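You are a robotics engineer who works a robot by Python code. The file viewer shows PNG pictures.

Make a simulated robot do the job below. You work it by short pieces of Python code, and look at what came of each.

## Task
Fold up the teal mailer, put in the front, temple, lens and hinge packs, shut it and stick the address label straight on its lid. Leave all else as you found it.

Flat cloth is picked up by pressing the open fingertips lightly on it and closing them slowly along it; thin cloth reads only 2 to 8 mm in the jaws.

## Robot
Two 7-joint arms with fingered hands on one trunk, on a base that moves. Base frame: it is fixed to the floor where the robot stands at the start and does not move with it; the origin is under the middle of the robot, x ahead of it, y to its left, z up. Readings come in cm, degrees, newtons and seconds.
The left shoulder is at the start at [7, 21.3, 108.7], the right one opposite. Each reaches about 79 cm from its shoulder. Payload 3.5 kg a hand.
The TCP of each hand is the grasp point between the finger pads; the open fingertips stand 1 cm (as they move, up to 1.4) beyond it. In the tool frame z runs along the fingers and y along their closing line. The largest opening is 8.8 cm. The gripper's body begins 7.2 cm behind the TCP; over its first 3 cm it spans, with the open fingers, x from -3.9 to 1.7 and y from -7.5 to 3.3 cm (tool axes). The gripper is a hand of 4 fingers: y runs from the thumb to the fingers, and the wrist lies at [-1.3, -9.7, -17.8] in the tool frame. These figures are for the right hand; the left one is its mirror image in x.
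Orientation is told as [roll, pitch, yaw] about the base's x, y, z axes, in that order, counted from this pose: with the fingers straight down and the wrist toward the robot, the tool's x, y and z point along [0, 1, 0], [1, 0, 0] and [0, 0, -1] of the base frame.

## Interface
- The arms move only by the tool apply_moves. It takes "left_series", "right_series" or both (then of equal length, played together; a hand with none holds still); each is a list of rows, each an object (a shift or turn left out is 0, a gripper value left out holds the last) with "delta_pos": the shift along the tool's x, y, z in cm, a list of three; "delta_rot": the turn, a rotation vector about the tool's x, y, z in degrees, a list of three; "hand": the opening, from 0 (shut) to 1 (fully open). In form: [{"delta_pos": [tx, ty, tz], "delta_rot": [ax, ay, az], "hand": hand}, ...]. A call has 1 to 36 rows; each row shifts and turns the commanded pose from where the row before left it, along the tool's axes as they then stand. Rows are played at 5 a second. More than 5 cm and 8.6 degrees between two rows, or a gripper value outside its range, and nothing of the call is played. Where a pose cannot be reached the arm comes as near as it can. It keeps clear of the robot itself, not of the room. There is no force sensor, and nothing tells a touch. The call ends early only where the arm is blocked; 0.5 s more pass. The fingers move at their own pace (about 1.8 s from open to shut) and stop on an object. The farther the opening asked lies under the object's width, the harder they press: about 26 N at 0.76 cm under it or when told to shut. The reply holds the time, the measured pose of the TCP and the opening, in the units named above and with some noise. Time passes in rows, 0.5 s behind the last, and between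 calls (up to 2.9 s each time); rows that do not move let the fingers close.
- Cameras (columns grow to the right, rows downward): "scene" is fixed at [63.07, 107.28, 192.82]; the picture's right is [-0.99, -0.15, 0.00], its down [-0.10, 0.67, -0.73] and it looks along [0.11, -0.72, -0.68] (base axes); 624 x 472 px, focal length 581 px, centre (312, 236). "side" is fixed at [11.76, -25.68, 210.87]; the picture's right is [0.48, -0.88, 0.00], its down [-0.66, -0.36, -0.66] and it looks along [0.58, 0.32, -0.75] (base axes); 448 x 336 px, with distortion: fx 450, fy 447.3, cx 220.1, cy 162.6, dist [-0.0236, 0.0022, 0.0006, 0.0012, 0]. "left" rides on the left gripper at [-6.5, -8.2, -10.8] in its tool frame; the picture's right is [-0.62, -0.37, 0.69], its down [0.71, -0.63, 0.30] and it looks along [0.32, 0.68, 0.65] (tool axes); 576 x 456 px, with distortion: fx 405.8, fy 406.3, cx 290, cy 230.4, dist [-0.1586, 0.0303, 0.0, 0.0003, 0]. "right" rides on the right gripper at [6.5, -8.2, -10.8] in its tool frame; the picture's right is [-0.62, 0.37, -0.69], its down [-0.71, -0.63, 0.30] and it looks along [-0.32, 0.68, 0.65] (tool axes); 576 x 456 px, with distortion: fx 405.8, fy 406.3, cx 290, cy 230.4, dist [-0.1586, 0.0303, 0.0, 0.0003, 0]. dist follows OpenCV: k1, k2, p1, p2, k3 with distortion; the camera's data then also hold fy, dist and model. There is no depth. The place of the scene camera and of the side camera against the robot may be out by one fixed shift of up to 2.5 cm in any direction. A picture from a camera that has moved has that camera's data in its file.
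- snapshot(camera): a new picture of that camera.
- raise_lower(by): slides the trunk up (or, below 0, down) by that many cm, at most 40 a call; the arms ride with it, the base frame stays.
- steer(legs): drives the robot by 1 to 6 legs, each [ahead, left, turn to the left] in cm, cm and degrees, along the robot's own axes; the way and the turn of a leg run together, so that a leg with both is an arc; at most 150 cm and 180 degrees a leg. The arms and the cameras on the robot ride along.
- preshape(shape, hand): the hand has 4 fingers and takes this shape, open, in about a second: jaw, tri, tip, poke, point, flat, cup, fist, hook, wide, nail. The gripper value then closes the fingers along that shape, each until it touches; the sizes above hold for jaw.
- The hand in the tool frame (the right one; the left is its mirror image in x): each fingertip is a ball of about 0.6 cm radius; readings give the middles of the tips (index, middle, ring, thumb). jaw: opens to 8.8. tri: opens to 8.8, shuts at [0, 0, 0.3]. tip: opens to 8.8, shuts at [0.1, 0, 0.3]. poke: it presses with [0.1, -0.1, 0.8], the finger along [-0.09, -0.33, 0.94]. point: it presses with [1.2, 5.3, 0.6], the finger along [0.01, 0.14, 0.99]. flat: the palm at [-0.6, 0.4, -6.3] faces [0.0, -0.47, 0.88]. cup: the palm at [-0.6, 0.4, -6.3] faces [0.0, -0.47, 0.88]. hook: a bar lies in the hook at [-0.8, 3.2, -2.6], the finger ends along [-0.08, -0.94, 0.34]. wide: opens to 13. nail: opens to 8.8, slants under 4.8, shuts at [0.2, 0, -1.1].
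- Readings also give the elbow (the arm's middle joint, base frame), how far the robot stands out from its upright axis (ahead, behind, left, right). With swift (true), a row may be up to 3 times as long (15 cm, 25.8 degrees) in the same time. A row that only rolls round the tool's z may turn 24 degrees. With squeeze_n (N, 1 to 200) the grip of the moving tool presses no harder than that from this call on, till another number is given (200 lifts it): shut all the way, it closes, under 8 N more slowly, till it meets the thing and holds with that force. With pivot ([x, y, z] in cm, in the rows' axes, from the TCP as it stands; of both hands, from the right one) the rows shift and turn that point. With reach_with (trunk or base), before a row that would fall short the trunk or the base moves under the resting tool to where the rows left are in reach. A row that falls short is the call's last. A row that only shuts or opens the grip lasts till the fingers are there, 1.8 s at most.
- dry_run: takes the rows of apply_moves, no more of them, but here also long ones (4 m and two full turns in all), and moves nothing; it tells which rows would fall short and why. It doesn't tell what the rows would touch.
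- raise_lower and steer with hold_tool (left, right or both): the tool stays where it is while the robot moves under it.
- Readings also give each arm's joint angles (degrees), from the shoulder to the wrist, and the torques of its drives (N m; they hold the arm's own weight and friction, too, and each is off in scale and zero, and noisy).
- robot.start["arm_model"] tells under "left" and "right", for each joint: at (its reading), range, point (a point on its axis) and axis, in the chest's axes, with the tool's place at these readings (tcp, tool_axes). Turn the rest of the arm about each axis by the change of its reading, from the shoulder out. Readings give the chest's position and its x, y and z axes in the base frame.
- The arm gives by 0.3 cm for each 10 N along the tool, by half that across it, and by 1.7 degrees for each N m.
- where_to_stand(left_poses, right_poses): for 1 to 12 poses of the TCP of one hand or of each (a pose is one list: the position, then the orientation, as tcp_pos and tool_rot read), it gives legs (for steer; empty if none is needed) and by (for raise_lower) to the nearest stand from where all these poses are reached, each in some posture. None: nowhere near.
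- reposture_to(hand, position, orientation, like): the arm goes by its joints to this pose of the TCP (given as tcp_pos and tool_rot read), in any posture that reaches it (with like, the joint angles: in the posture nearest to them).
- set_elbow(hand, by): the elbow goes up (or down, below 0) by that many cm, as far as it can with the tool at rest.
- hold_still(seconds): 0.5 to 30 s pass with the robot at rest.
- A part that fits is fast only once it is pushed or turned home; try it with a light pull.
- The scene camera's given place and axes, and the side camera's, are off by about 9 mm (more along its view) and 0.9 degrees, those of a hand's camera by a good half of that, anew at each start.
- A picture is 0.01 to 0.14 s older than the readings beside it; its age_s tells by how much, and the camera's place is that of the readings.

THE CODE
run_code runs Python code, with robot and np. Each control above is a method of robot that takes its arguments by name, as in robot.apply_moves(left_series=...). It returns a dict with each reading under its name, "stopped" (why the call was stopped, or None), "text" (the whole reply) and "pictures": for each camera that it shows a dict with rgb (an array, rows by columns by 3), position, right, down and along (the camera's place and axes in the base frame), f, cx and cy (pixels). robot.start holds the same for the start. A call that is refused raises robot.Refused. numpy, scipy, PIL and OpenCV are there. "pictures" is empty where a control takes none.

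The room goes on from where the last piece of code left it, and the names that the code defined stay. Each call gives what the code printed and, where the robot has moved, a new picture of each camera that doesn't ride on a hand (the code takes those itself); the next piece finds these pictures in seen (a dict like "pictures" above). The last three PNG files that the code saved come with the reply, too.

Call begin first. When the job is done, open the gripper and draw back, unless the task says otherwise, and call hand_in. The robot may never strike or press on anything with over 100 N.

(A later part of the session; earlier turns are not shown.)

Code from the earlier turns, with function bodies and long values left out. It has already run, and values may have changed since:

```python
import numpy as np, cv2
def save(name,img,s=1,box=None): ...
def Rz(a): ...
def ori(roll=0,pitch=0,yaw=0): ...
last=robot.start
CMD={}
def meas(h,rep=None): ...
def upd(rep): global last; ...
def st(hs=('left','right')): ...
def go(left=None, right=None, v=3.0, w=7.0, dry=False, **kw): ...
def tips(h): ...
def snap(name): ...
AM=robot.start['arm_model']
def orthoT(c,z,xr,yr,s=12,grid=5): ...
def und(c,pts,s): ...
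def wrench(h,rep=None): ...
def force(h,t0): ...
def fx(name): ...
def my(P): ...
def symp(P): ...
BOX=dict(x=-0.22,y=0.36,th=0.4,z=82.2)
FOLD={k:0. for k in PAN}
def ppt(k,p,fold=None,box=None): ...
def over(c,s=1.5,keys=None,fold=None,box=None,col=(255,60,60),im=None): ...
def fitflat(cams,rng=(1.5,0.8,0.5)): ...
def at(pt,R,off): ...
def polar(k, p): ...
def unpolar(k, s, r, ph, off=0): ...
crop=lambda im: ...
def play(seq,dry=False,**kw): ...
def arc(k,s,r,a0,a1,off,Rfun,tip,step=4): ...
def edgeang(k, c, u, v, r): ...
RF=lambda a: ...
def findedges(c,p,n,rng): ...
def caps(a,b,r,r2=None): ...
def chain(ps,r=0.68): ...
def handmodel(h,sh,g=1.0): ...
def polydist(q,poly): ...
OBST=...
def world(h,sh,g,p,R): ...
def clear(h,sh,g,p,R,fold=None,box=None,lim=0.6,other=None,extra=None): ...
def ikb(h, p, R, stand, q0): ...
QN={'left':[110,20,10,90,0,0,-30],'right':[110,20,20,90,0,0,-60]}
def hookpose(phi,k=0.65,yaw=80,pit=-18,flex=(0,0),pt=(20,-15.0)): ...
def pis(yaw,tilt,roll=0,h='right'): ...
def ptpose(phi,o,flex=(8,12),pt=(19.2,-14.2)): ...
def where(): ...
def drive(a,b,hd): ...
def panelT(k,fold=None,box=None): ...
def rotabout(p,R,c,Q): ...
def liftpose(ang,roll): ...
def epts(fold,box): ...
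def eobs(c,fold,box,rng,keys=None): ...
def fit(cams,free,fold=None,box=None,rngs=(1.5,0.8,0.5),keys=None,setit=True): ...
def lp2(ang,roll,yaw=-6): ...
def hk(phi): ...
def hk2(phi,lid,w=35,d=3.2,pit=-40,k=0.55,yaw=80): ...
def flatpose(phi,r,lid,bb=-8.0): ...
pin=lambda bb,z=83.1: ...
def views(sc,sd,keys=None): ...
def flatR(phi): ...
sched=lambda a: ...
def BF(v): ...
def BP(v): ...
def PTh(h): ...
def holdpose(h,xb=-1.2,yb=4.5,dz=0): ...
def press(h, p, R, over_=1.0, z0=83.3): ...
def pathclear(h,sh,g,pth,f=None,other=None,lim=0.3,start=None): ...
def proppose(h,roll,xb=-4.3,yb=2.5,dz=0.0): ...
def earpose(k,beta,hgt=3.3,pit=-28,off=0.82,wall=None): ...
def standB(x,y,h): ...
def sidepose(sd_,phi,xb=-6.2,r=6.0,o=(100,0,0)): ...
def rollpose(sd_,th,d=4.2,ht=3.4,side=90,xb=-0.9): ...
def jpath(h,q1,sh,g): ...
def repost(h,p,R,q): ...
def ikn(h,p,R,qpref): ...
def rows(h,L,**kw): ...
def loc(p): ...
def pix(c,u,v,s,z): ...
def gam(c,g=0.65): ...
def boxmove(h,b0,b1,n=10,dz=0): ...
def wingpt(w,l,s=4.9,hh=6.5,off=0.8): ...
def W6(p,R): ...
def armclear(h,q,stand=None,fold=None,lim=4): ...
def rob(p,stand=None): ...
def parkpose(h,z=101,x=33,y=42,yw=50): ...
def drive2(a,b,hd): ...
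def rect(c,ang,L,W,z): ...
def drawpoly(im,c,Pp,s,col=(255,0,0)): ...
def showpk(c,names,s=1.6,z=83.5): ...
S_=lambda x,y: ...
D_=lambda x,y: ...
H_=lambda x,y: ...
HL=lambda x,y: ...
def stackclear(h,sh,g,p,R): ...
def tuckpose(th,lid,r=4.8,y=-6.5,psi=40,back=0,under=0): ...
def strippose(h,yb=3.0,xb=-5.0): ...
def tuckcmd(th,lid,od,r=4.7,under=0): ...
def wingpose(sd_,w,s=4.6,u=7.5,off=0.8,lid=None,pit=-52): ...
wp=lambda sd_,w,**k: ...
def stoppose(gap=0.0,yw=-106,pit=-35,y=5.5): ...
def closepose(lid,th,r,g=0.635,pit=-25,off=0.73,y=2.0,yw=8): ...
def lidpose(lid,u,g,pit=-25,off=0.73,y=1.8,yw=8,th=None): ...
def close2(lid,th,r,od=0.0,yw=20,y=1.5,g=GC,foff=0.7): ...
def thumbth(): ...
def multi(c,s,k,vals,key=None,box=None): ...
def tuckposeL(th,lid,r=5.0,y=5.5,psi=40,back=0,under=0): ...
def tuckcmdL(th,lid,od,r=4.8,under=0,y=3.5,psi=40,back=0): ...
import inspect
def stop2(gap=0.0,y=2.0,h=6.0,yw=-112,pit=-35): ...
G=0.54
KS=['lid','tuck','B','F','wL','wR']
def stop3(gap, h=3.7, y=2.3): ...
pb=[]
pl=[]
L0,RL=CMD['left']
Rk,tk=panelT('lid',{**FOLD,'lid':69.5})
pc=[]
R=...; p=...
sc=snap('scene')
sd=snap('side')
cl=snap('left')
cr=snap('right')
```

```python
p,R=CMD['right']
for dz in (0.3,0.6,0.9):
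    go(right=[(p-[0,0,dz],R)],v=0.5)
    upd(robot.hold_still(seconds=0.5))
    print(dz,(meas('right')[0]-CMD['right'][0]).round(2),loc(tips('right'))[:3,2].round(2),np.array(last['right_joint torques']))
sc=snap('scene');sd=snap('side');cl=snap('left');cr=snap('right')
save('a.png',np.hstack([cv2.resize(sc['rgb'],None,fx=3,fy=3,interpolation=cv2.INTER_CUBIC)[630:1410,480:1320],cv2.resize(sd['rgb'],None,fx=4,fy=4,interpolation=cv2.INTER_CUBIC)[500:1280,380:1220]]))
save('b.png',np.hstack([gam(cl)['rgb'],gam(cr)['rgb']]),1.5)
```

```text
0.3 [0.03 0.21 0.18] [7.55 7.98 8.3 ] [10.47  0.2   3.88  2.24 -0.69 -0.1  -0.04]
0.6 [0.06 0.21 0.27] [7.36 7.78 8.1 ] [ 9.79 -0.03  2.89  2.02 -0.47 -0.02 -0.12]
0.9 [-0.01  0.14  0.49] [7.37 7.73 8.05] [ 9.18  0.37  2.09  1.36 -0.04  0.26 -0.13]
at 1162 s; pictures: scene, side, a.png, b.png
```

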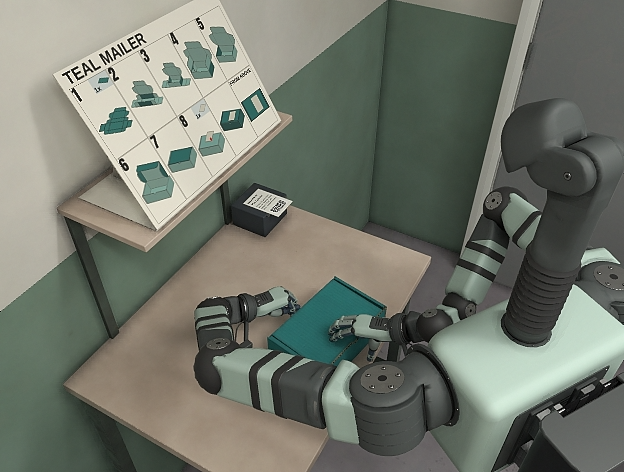

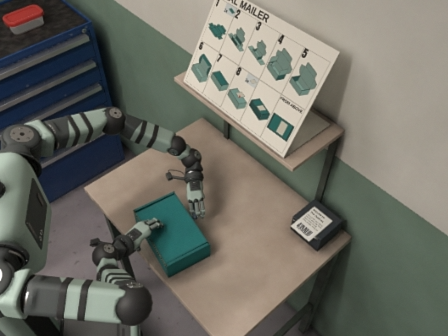

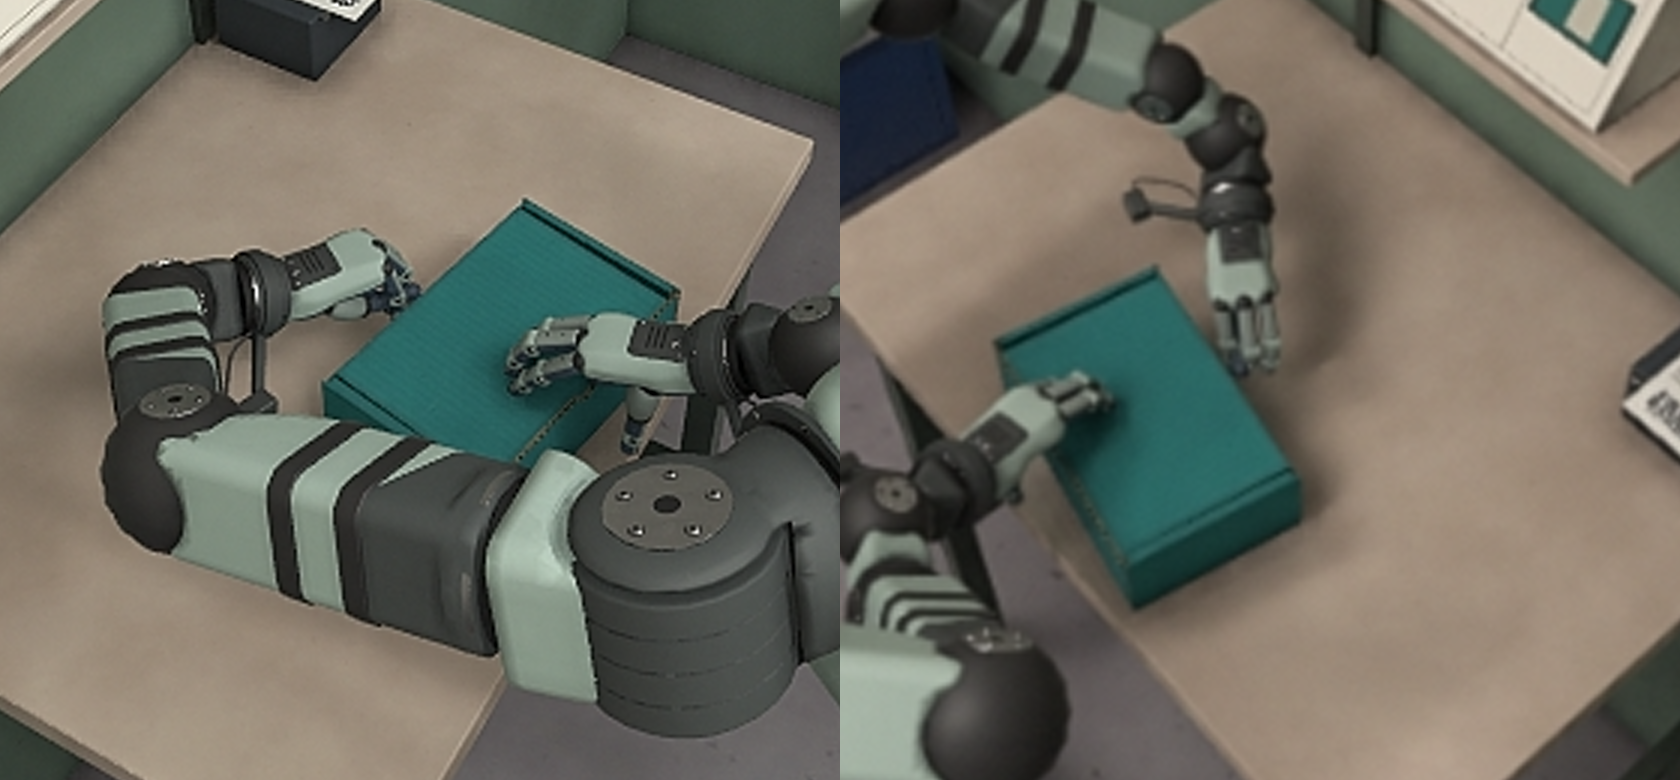

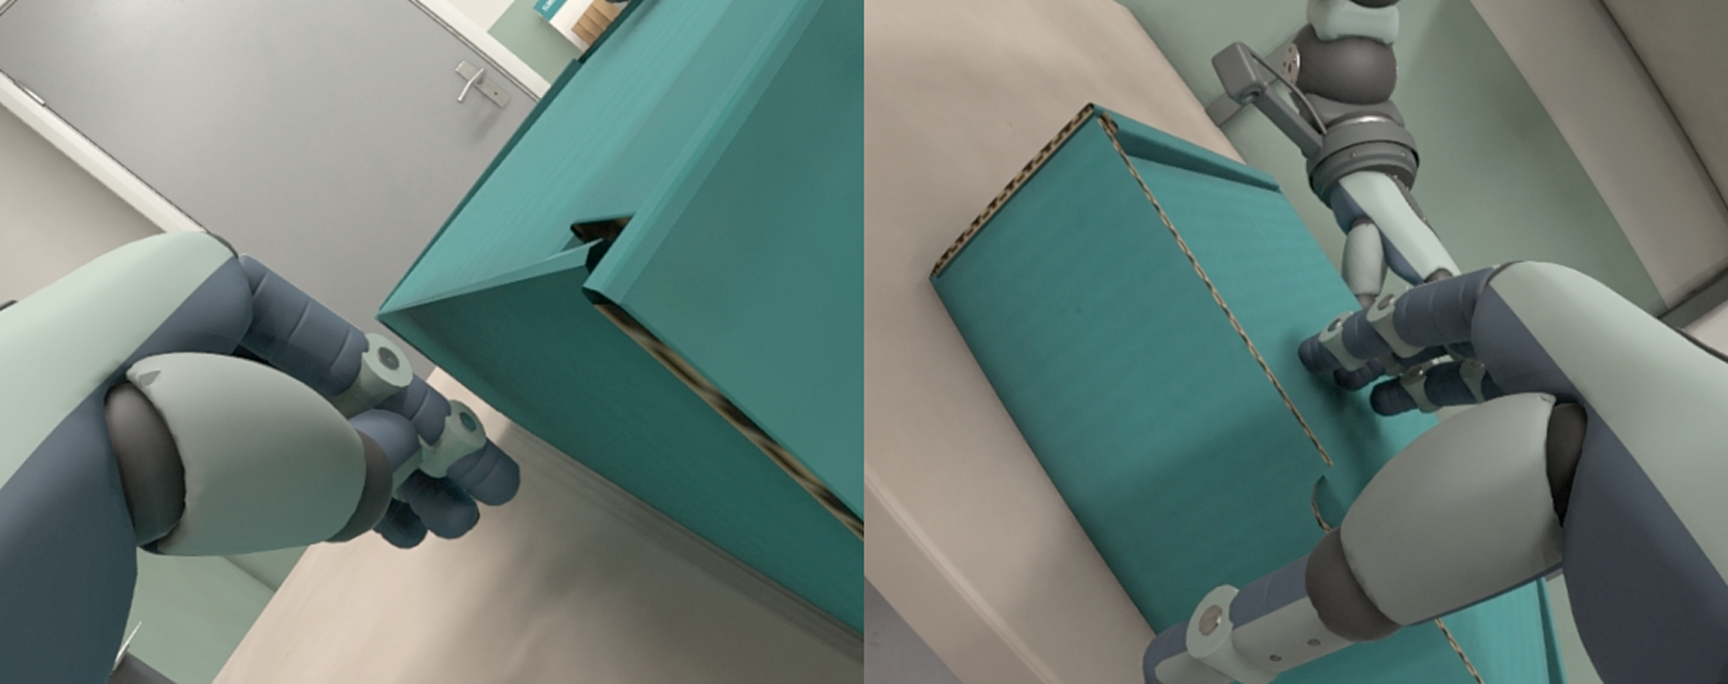

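```python
upd(robot.hold_still(seconds=30));upd(robot.hold_still(seconds=30))
p,R=CMD['right']
go(right=[(p+[0,0,1.5],R)],v=0.25)
go(right=[(p+[0,0,4.5]+BF([-1,0,0]),R)],v=0.8)
upd(robot.hold_still(seconds=3))
st()
sc=snap('scene');sd=snap('side');cl=snap('left');cr=snap('right')
FOLD.update(lid=89,tuck=88)
f_,b_=fit([sc,sd,cl,cr],['x','y','th','B','lid'],keys=['sR','sL','lid','base','B','pL','pR','F'],rngs=(0.6,0.5,0.4),setit=False)
save('a.png',np.hstack([cv2.resize(sc['rgb'],None,fx=3,fy=3,interpolation=cv2.INTER_CUBIC)[630:1410,480:1320],cv2.resize(sd['rgb'],None,fx=4,fy=4,interpolation=cv2.INTER_CUBIC)[500:1280,380:1220]]))
save('b.png',np.hstack([gam(cl)['rgb'],gam(cr)['rgb']]),1.5)
```

```text
l: p=[ 5.11  0.37 86.13] rpy=[  -0.1  -34.9 -122.3] w=0.0 jaw err=[ 0.03  0.12 -0.24] rerr=[ 0.1  0.  -0.1] q= [  71   40   81   59   19  -61 -132] elb [ -1.  34. 110.]
r: p=[-12.32   3.92  92.23] rpy=[  0.1 -25.   11.4] w=8.72 jaw err=[-0.06  0.2   0.09] rerr=[0.1 0.  0.1] q= [ 93  19  48 133 -20  64 -89] elb [-33. -26. 118.]
fit {'x': '-4.22~0.0', 'y': '0.55~0.0', 'th': '-10.19~0.1', 'B': '93.20~0.3', 'lid': '87.68~0.3'} [107, 157, 19, 100] 0.28
at 1232 s; pictures: scene, side, a.png, b.png
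```

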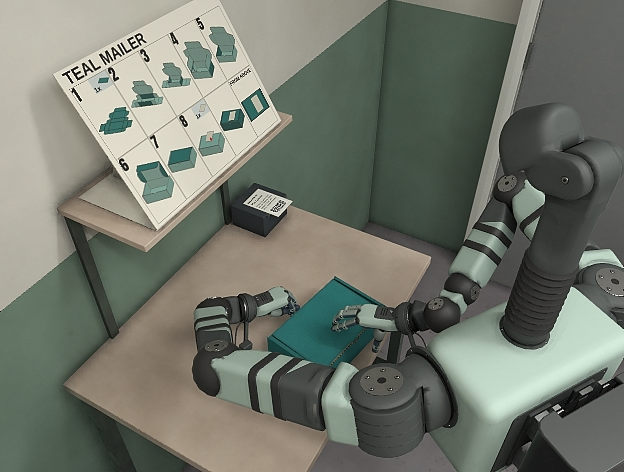

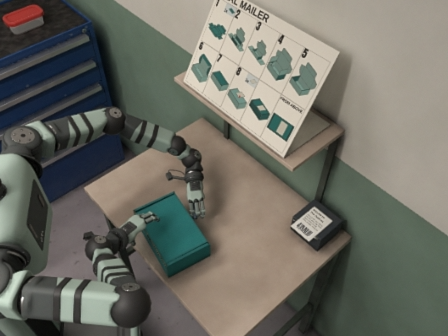

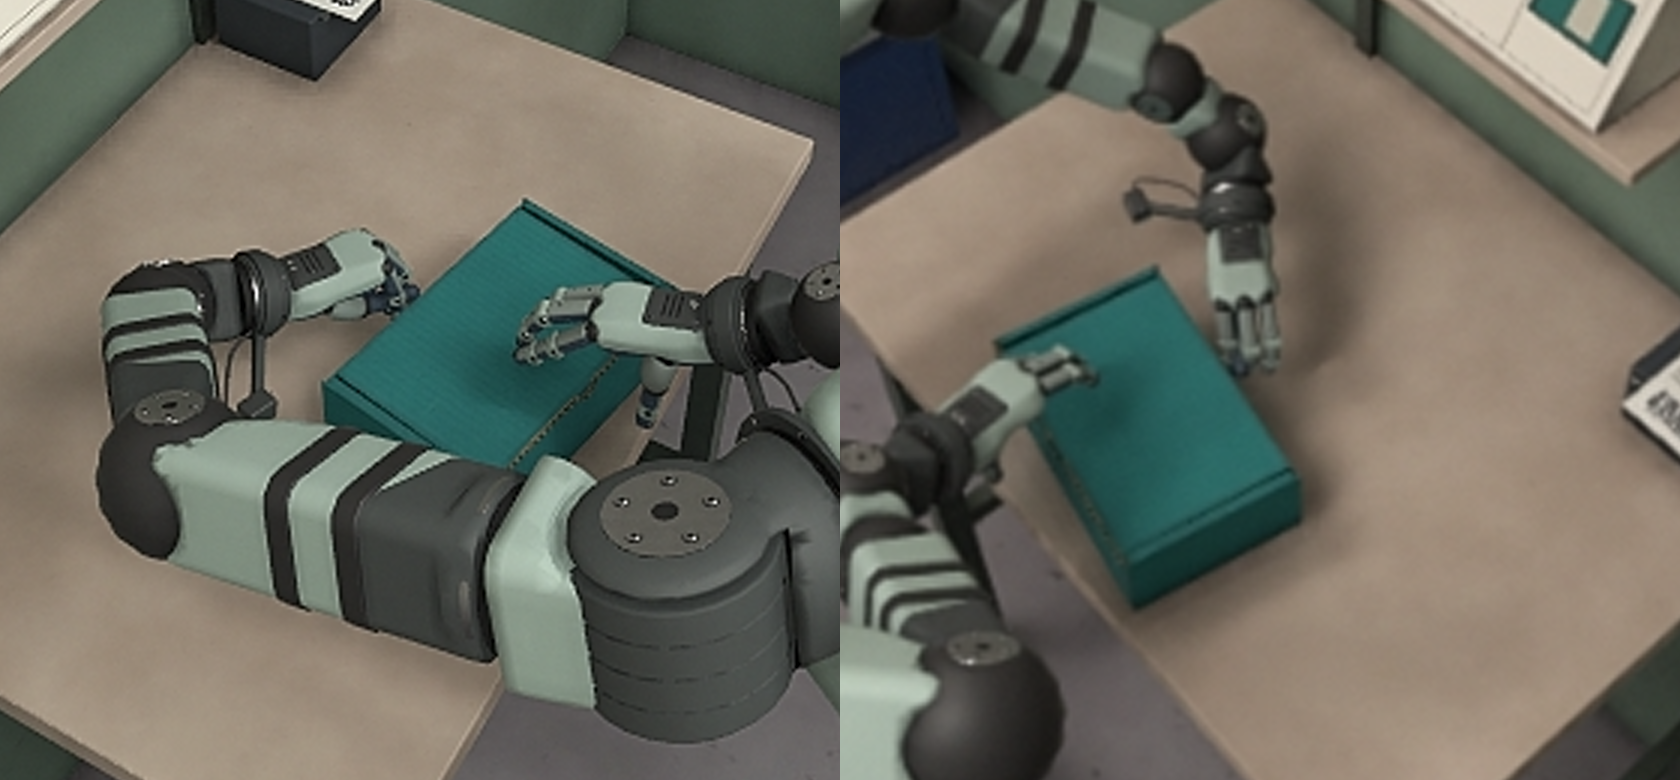

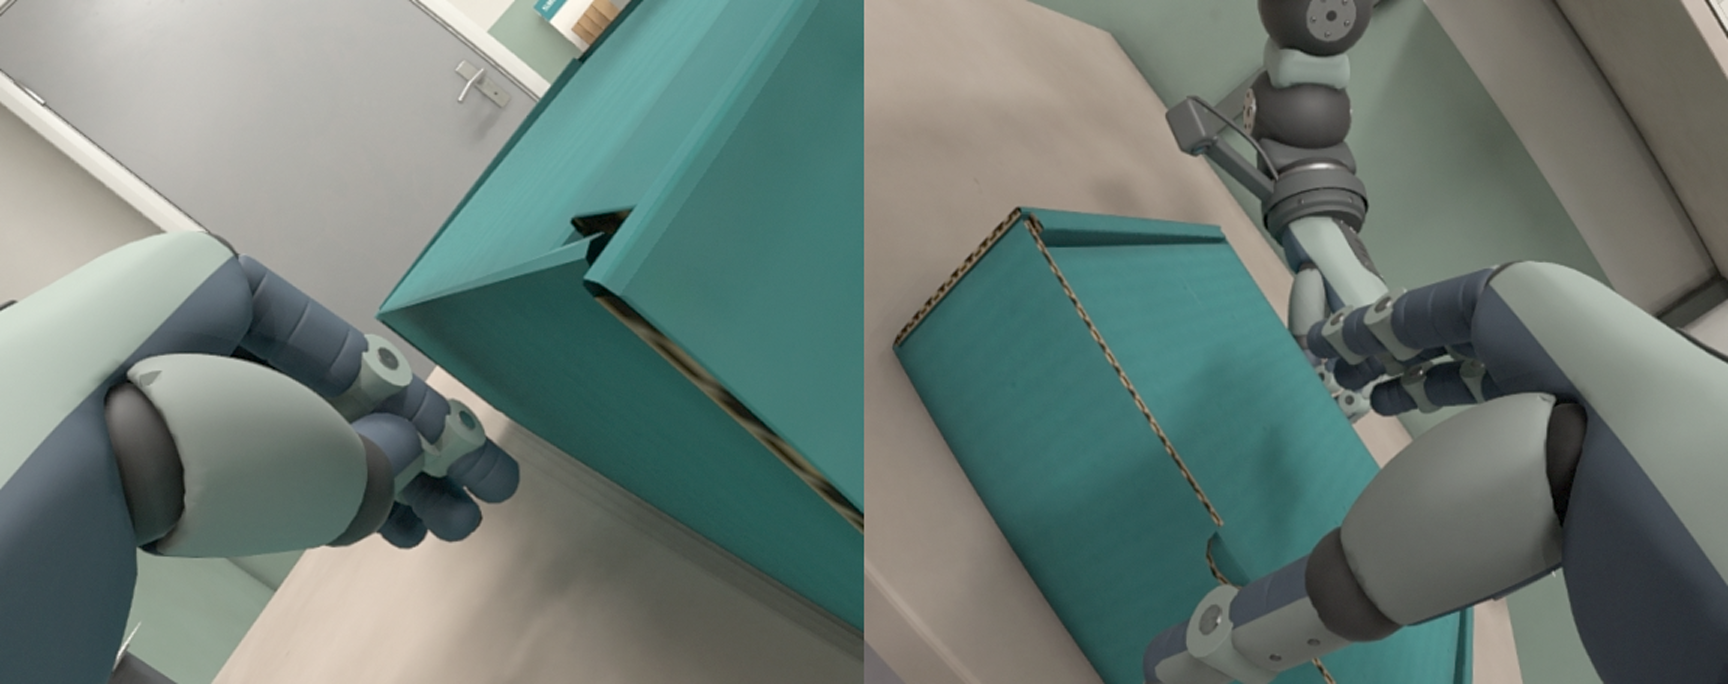

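```python
FOLD.update(f_);BOX.update(b_)
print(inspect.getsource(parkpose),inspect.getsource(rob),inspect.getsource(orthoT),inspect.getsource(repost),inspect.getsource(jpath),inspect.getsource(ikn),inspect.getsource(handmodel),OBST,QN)
pL_,RL=CMD['left'];pR_,RR=CMD['right']
l=[(pL_+BF([3,0,1]),RL,0.1),(pL_+BF([4,6,11]),RL,0.4),(np.array([6,24,99.]),ori(0,-30,-105),0.5)]
r=[(pR_+[0,0,5],RR,0.9),(np.array([-8,-8,104.]),ori(0,-25,0),0.6)]
print(pathclear('left','jaw',0.3,l),pathclear('right','jaw',1,r))
print(go(left=l,right=r,dry=True)[:100])
```

```text
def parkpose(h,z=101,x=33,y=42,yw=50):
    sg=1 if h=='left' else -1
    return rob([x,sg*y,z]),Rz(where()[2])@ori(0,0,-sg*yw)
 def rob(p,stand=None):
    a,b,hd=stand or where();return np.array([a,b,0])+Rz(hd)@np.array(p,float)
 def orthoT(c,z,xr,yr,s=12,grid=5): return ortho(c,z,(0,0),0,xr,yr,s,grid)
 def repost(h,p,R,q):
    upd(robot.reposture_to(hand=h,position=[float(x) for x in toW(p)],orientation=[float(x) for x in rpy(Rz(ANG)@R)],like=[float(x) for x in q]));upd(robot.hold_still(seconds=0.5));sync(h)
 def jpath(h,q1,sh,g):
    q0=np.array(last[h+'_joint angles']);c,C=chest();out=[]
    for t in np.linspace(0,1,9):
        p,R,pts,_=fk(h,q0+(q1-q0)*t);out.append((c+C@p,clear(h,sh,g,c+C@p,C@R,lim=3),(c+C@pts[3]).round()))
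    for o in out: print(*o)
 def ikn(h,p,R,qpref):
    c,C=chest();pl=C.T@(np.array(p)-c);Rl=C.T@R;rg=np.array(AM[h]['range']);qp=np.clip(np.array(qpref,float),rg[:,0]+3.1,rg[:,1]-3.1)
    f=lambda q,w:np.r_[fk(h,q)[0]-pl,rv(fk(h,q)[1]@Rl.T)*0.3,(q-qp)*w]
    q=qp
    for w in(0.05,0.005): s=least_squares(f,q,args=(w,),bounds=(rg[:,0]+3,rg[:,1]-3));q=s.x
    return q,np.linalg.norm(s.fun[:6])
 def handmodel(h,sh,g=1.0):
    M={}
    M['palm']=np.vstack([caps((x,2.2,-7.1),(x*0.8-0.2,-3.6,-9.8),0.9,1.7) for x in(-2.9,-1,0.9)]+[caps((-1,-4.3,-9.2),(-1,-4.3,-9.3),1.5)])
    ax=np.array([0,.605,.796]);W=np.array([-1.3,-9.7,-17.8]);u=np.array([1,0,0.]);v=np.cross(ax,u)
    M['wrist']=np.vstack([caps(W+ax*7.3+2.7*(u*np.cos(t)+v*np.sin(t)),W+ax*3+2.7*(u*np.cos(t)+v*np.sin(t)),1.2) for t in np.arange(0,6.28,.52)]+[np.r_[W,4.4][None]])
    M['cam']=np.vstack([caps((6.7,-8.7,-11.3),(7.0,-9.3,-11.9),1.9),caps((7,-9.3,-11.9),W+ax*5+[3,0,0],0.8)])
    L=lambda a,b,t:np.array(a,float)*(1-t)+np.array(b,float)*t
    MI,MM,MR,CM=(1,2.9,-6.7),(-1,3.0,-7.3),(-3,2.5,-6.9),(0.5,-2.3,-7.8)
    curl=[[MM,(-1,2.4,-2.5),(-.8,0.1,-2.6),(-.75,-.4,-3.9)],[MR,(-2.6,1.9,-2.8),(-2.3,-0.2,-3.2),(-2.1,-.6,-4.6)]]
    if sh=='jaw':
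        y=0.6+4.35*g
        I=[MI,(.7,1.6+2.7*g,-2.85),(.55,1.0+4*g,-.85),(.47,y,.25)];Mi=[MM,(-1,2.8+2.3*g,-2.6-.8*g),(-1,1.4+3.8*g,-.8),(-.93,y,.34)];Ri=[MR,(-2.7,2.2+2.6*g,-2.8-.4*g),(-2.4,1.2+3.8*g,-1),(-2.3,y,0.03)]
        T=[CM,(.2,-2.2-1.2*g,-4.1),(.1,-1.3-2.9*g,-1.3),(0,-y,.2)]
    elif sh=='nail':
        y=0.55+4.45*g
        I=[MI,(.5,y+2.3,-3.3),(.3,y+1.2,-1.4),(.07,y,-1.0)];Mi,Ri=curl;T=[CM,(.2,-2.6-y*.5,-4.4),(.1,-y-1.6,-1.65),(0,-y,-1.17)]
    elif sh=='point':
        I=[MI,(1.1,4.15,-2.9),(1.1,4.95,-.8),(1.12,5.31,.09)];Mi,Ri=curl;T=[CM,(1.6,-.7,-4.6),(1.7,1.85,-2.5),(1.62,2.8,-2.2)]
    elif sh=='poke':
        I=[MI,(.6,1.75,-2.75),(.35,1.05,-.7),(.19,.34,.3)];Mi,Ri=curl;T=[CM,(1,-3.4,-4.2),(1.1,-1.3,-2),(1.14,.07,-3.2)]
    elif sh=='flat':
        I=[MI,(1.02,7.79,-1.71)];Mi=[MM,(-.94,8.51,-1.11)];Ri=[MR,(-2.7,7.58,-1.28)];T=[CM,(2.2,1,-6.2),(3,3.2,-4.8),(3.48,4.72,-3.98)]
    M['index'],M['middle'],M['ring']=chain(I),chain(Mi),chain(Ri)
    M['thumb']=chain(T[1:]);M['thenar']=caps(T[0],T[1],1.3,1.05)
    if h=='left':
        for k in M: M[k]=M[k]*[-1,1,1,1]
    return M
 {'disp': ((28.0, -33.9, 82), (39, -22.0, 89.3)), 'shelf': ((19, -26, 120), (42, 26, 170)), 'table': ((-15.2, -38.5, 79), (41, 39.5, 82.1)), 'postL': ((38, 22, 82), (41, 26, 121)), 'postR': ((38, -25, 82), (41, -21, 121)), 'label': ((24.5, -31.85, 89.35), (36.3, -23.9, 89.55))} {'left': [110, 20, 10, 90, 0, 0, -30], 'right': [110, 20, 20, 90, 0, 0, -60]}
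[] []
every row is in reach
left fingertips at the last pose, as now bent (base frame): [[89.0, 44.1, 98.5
at 1234 s; pictures: scene, side
```

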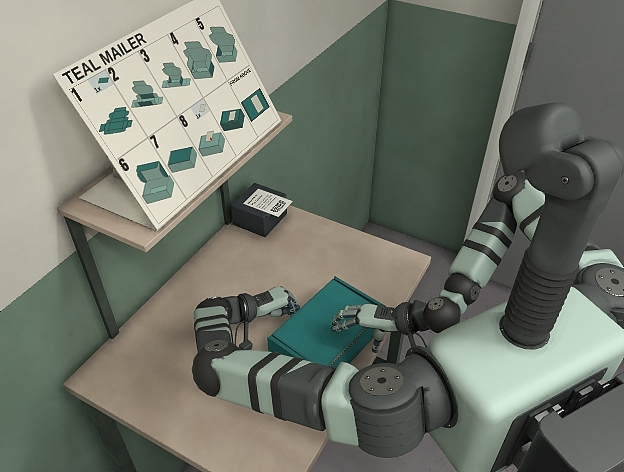

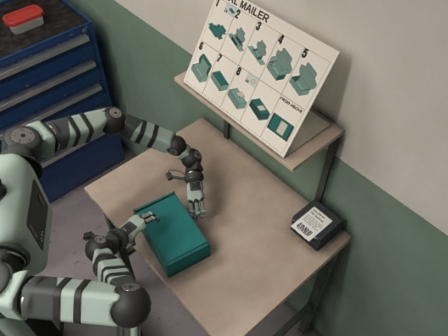

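```python
go(left=l,right=r,v=2.5,w=7)
upd(robot.hold_still(seconds=0.5));st()
sc=snap('scene');sd=snap('side');cl=snap('left');cr=snap('right')
save('a.png',np.hstack([cv2.resize(sc['rgb'][60:200,160:300],None,fx=6,fy=6,interpolation=cv2.INTER_CUBIC),cv2.resize(sd['rgb'][60:165,215:320],None,fx=8,fy=8,interpolation=cv2.INTER_CUBIC)]))
save('b.png',np.hstack([gam(cl)['rgb'],gam(cr)['rgb']]),1.5)
```

```text
l: p=[ 5.96 23.88 98.76] rpy=[  -0.2  -30.  -104.8] w=4.28 jaw err=[-0.04 -0.12 -0.24] rerr=[0.  0.2 0.1] q= [  87   89   82   96   36  -56 -132] elb [-11.  55. 119.]
r: p=[ -7.93  -7.9  103.94] rpy=[  0.1 -25.    0.2] w=5.18 jaw err=[ 0.07  0.1  -0.06] rerr=[0.1 0.  0.2] q= [113  35  67 132  35  45 -41] elb [-41. -29. 129.]
at 1241 s; pictures: scene, side, a.png, b.png
```

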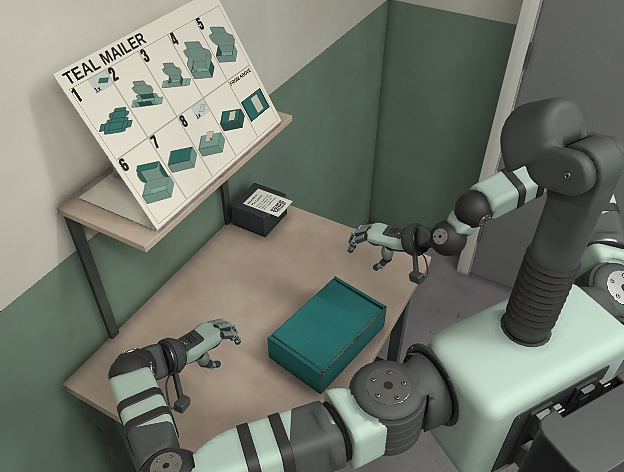

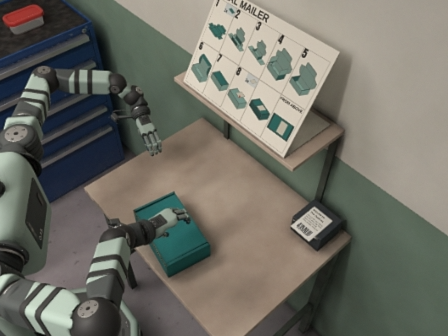

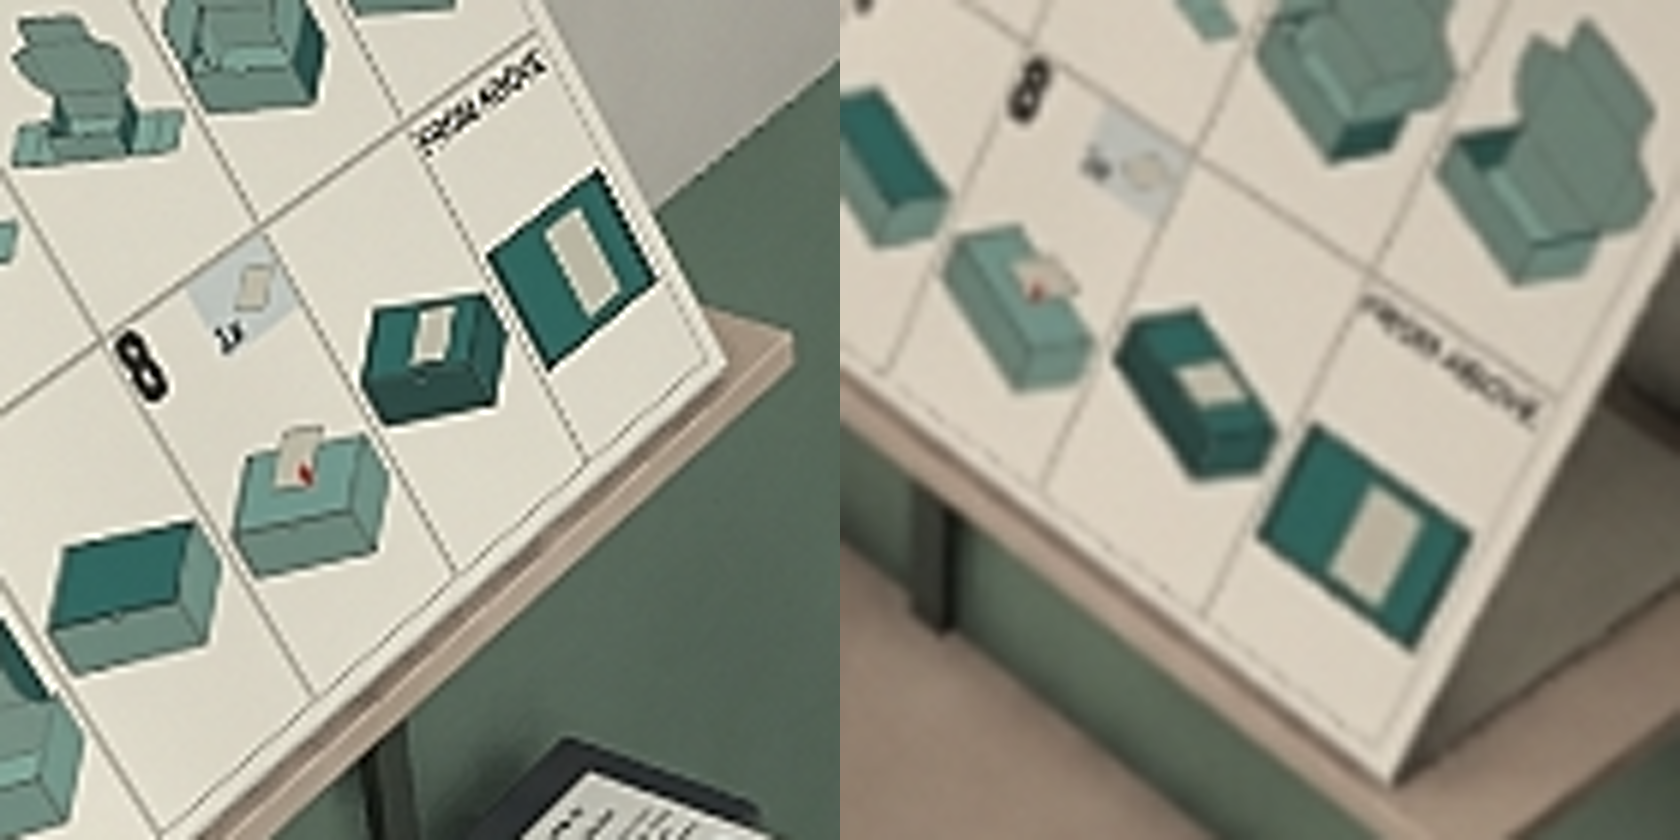

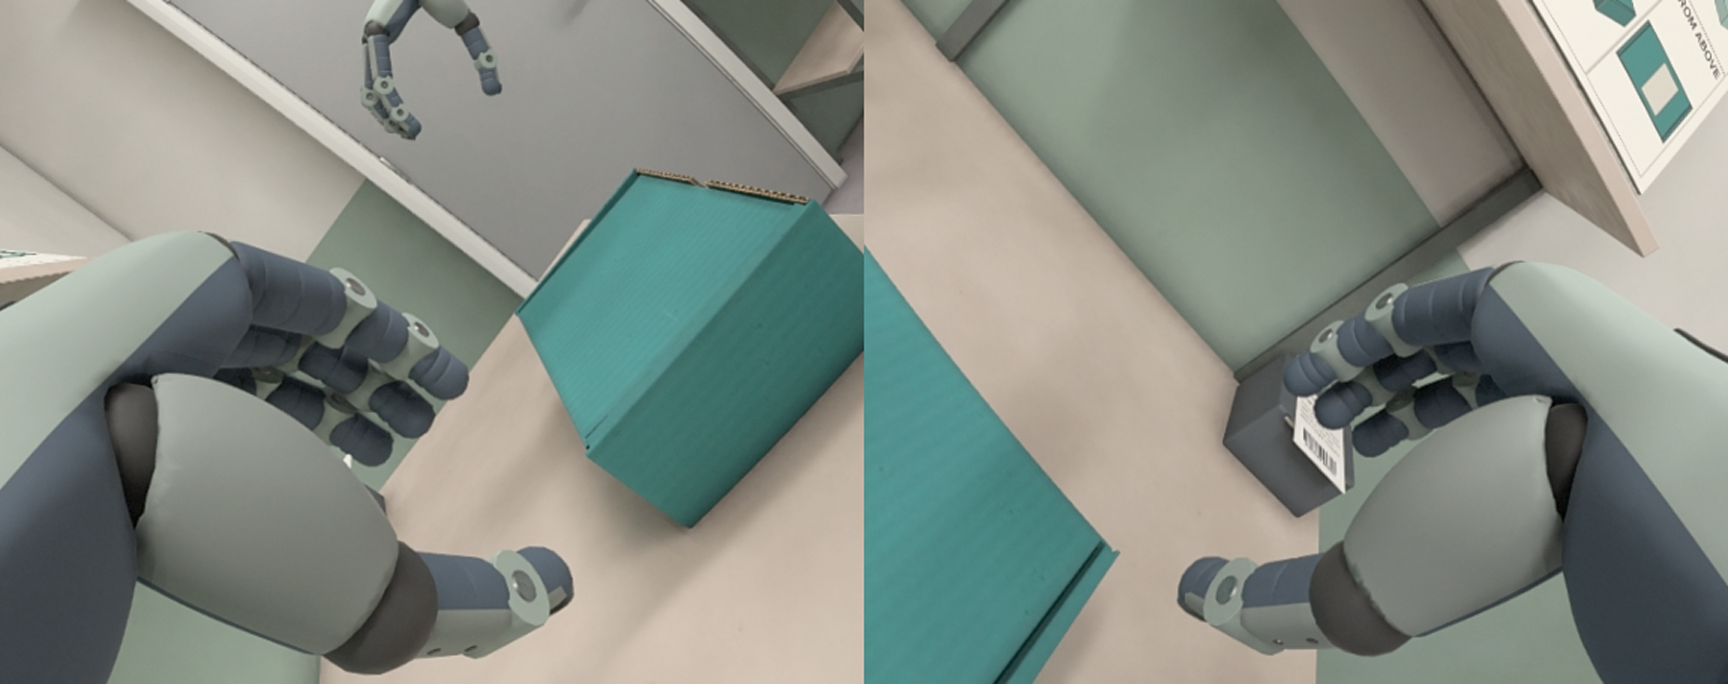

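```python
def upR(t=0,yaw=0,roll=0): return ori(0,-90+t,yaw)@Rz(180+roll)
print(upR().round(2))
pk=np.array([25.9,-28.3,89.45])
pp=BP([-4.7,-2.0,10.8])
rng=np.random.default_rng(0)
for stand in [(-42,-10,0,119),(-42,-10,0,110),(-45,-5,-10,112),(-48,3,-20,112),(-52,15,-25,115)]:
    print(stand)
    for nm,p,R in [('pick',pk,upR(0,0)),('place',pp,upR(18,BOX['th']))]:
        S=set()
        for q0 in ([100,20,20,80,0,0,100],[100,20,60,80,40,0,140],[80,20,20,80,-60,20,60],[100,30,60,80,0,0,-170],[80,10,-20,80,0,0,120]):
            q,e,w=ikb('right',p,R,stand,q0)
            if e<0.2: S.add((tuple(int(x) for x in q),str(armclear('right',q,stand))))
        print('  ',nm,*list(S)[:4],sep='\n      ')
print(AM['right']['range'])
```

```text
[[ 0. -0.  1.]
 [-1. -0.  0.]
 [ 0. -1. -0.]]
(-42, -10, 0, 119)
  
      pick
      ((85, 32, 64, 84, 22, 41, 127), "(array([ -9., -45., 116.]), '')")
      ((107, -10, -3, 85, 4, 30, -168), "(array([ -7., -26., 125.]), '')")
      ((93, 26, 49, 84, 20, 38, 140), "(array([ -8., -42., 119.]), '')")
      ((104, 10, 23, 84, 14, 33, 165), "(array([ -6., -35., 124.]), '')")
  
      place
(-42, -10, 0, 110)
  
      pick
      ((111, 24, 42, 93, 29, 31, 154), "(array([ -9., -42., 118.]), '')")
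      ((123, -11, -2, 94, 2, 24, -168), "(array([ -9., -26., 123.]), '')")
      ((104, 30, 55, 92, 34, 34, 145), "(array([ -9., -44., 115.]), '')")
      ((119, 12, 24, 94, 19, 27, 168), "(array([ -9., -36., 122.]), '')")
  
      place
(-45, -5, -10, 112)
  
      pick
      ((101, 14, 46, 70, 21, 19, 142), "(array([-14., -37., 116.]), '')")
      ((108, 2, 23, 71, 10, 15, 162), "(array([-14., -32., 119.]), '')")
      ((97, 17, 55, 70, 24, 21, 134), "(array([-15., -38., 114.]), '')")
      ((111, -17, -9, 71, -7, 14, -168), "(array([-14., -24., 120.]), '')")
  
      place
(-48, 3, -20, 112)
  
      pick
      ((90, -14, -16, 27, -14, -8, -168), "(array([-20., -23., 109.]), '')")
      ((87, -3, 51, 26, 17, -7, 126), "(array([-20., -26., 109.]), '')")
      ((87, -4, 49, 26, 16, -8, 128), "(array([-20., -25., 109.]), '')")
      ((91, -8, 19, 29, 2, -10, 157), "(array([-20., -25., 110.]), '')")
  
      place
(-52, 15, -25, 115)
  
      pick
  
      place
      ((45, 9, 105, 120, -45, 111, 22), "(array([-36., -18.,  95.]), '')")
      ((128, -11, 54, 119, 48, 18, -159), "(array([-30., -10., 131.]), '')")
[[-66.0, 170.0], [-23.0, 147.0], [-147.0, 147.0], [2.0, 144.0], [-84.0, 84.0], [-115.0, 115.0], [-172.0, 172.0]]
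at 1241 s; pictures: none, as the robot has not moved
```

```python
for h in ('left','right'):
    W_=world(h,'jaw',0.5,*meas(h));print(h,min((v[:,2]-v[:,3]).min() for v in W_.values()))
go(left=[(np.array([2,26,102.]),ori(0,-25,-100),0.5)])
drive(-42,-10,0);st()
print(last['chest position'])
```

```text
left 96.51929597446774
right 101.90597304233928
stand [-41.7 -10.    0.3]
l: p=[ -5.02  23.77 101.72] rpy=[ -0.2 -25.  -66.7] w=4.33 jaw err=[0. 0. 0.] rerr=[0. 0. 0.] q= [  94  101   86  112   45  -47 -126] elb [-38.  41. 119.]
r: p=[  5.28  -9.97 104.01] rpy=[  0.2 -25.   33.2] w=5.18 jaw err=[0. 0. 0.] rerr=[0. 0. 0.] q= [114  35  68 132  36  44 -40] elb [-11. -46. 129.]
[32.82, 28.4, 118.99]
at 1246 s; pictures: scene, side
```

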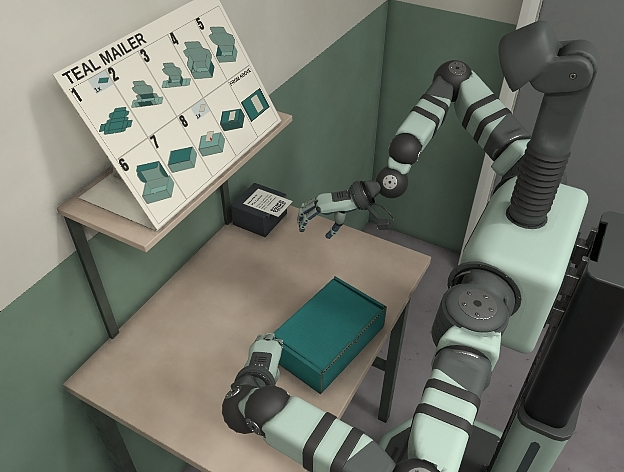

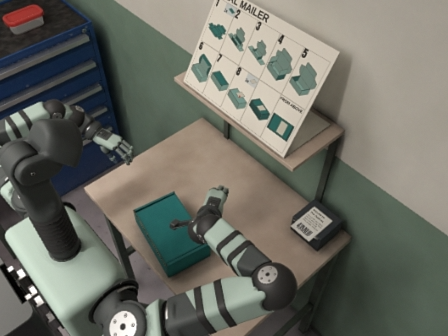

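```python
p1=np.array([15,-28.3,98.]);R1=upR(0,0)
q1,e=ikn('right',p1,R1,[100,30,60,95,25,35,130]);print(q1.round(),e)
jpath('right',q1,'jaw',0.6)
```

```text
[104.  41.  59. 120.  48.  51. 156.] 0.012208504167686377
[  5.02 -10.03 104.02]  [-11. -45. 129.]
[  6.1  -10.64 103.4 ]  [-11. -46. 128.]
[  7.55 -11.58 103.03]  [-11. -46. 127.]
[  9.28 -13.03 102.74]  [-11. -47. 127.]
[ 11.1  -15.12 102.38]  [-11. -47. 126.]
[ 12.78 -17.85 101.8 ]  [-11. -47. 125.]
[ 14.09 -21.1  100.89]  [-11. -48. 125.]
[ 14.86 -24.67  99.62]  [-11. -48. 124.]
[ 15.  -28.3  98. ]  [-11. -48. 124.]
at 1246 s; pictures: none, as the robot has not moved
```

```python
repost('right',p1,R1,q1);st()
sc=snap('scene');sd=snap('side');cl=snap('left');cr=snap('right')
LAB=np.array([[24.55,-24.05,89.45],[36.2,-23.9,89.45],[36.2,-31.7,89.45],[24.55,-31.8,89.45]])
im=cv2.resize(np.ascontiguousarray(gam(cr)['rgb']),None,fx=2.2,fy=2.2,interpolation=cv2.INTER_CUBIC);drawpoly(im,cr,LAB,2.2,(255,0,0))
save('b.png',im)
```

```text
code205:1: UserWarning: Gimbal lock detected. Setting third angle to zero since it is not possible to uniquely determine all angles.
  repost('right',p1,R1,q1);st()
l: p=[ -5.02  23.77 101.73] rpy=[ -0.2 -25.  -66.7] w=4.33 jaw err=[0.   0.   0.01] rerr=[0. 0. 0.] q= [  94  101   86  112   45  -47 -126] elb [-38.  41. 119.]
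r: p=[ 15.   -28.38  98.02] rpy=[ 83.9  89.7 -96. ] w=5.18 jaw err=[0. 0. 0.] rerr=[0. 0. 0.] q= [105  41  59 120  48  52 157] elb [-11. -48. 124.]
at 1251 s; pictures: scene, side, b.png
```

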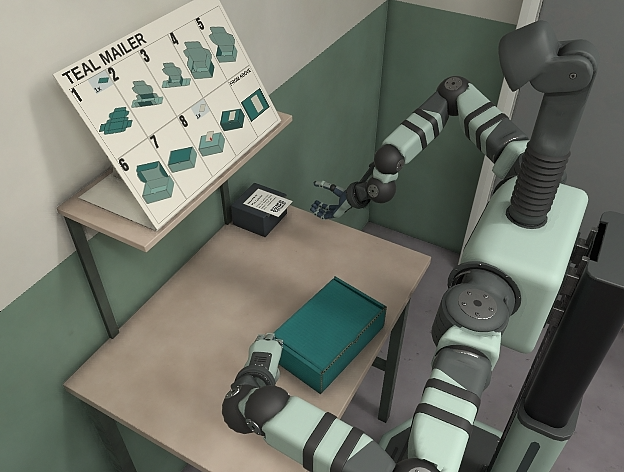

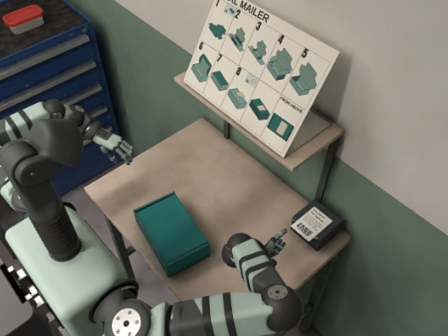

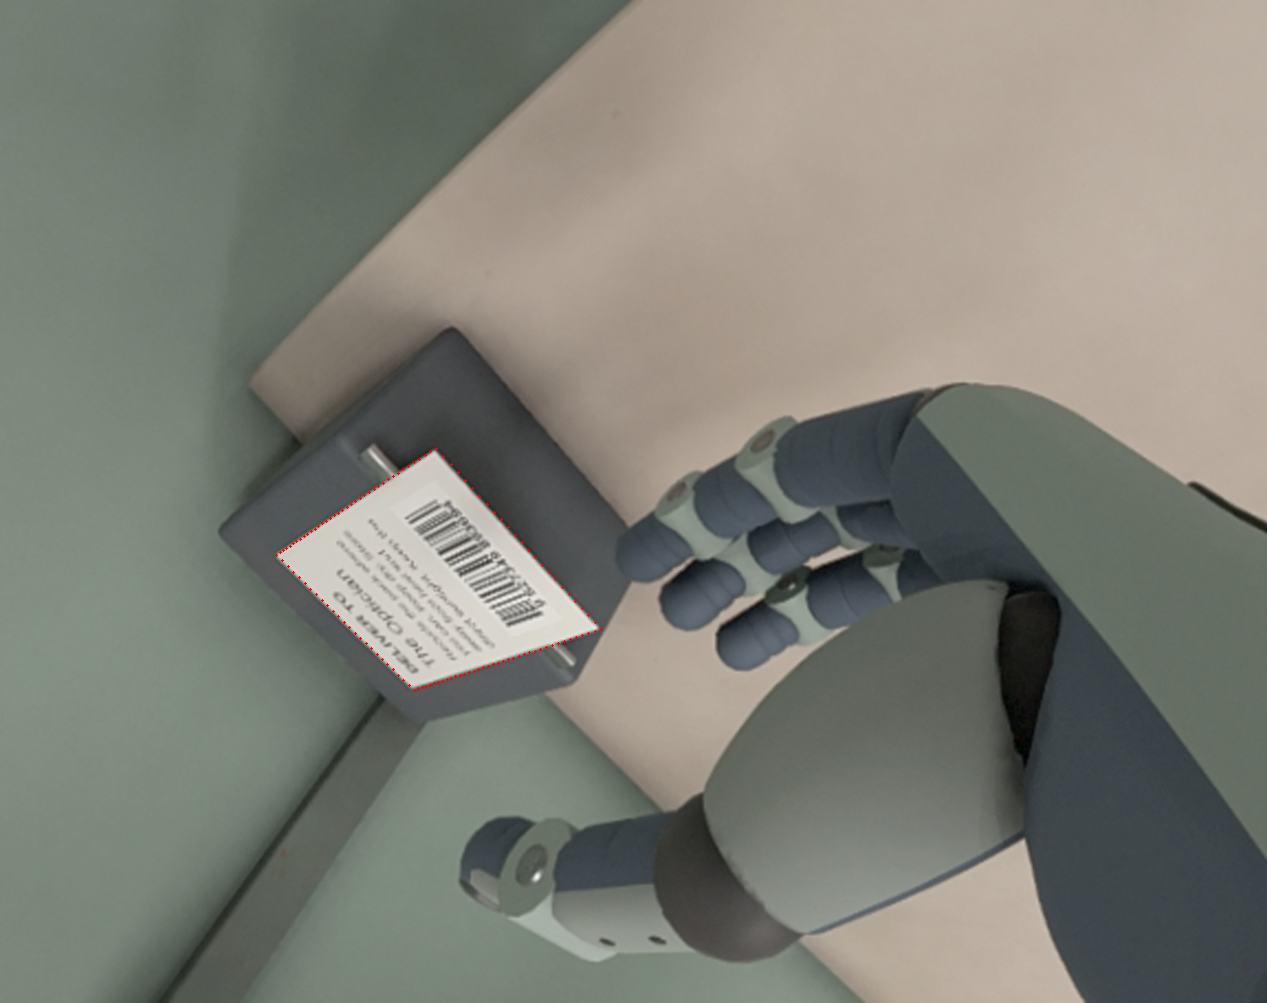

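```python
crA=cr
w_=[(np.array([19.5,-28.1,89.6]),upR(0,0),0.4)]
print(pathclear('right','jaw',0.6,w_,lim=1.5),go(right=w_,dry=True)[:50])
go(right=w_,v=2);upd(robot.hold_still(seconds=0.5));st(['right']);print(tips('right').round(2))
sc=snap('scene');sd=snap('side');cr=snap('right');crB=cr
im=cv2.resize(np.ascontiguousarray(gam(cr)['rgb']),None,fx=2.2,fy=2.2,interpolation=cv2.INTER_CUBIC);drawpoly(im,cr,LAB,2.2,(255,0,0))
save('b.png',im)
```

```text
[] every row is in reach
right fingertips at the last
r: p=[ 19.42 -28.06  89.5 ] rpy=[-105.4   89.8   74.5] w=3.61 jaw err=[-0.08  0.04 -0.1 ] rerr=[ 0.2 -0.1 -0.1] q= [ 94  35  50 102  21  50 139] elb [ -9. -46. 119.]
[[ 19.65 -28.52  87.21]
 [ 19.74 -27.16  87.14]
 [ 19.47 -25.74  87.1 ]
 [ 19.6  -28.11  91.89]]
at 1253 s; pictures: scene, side, b.png
```

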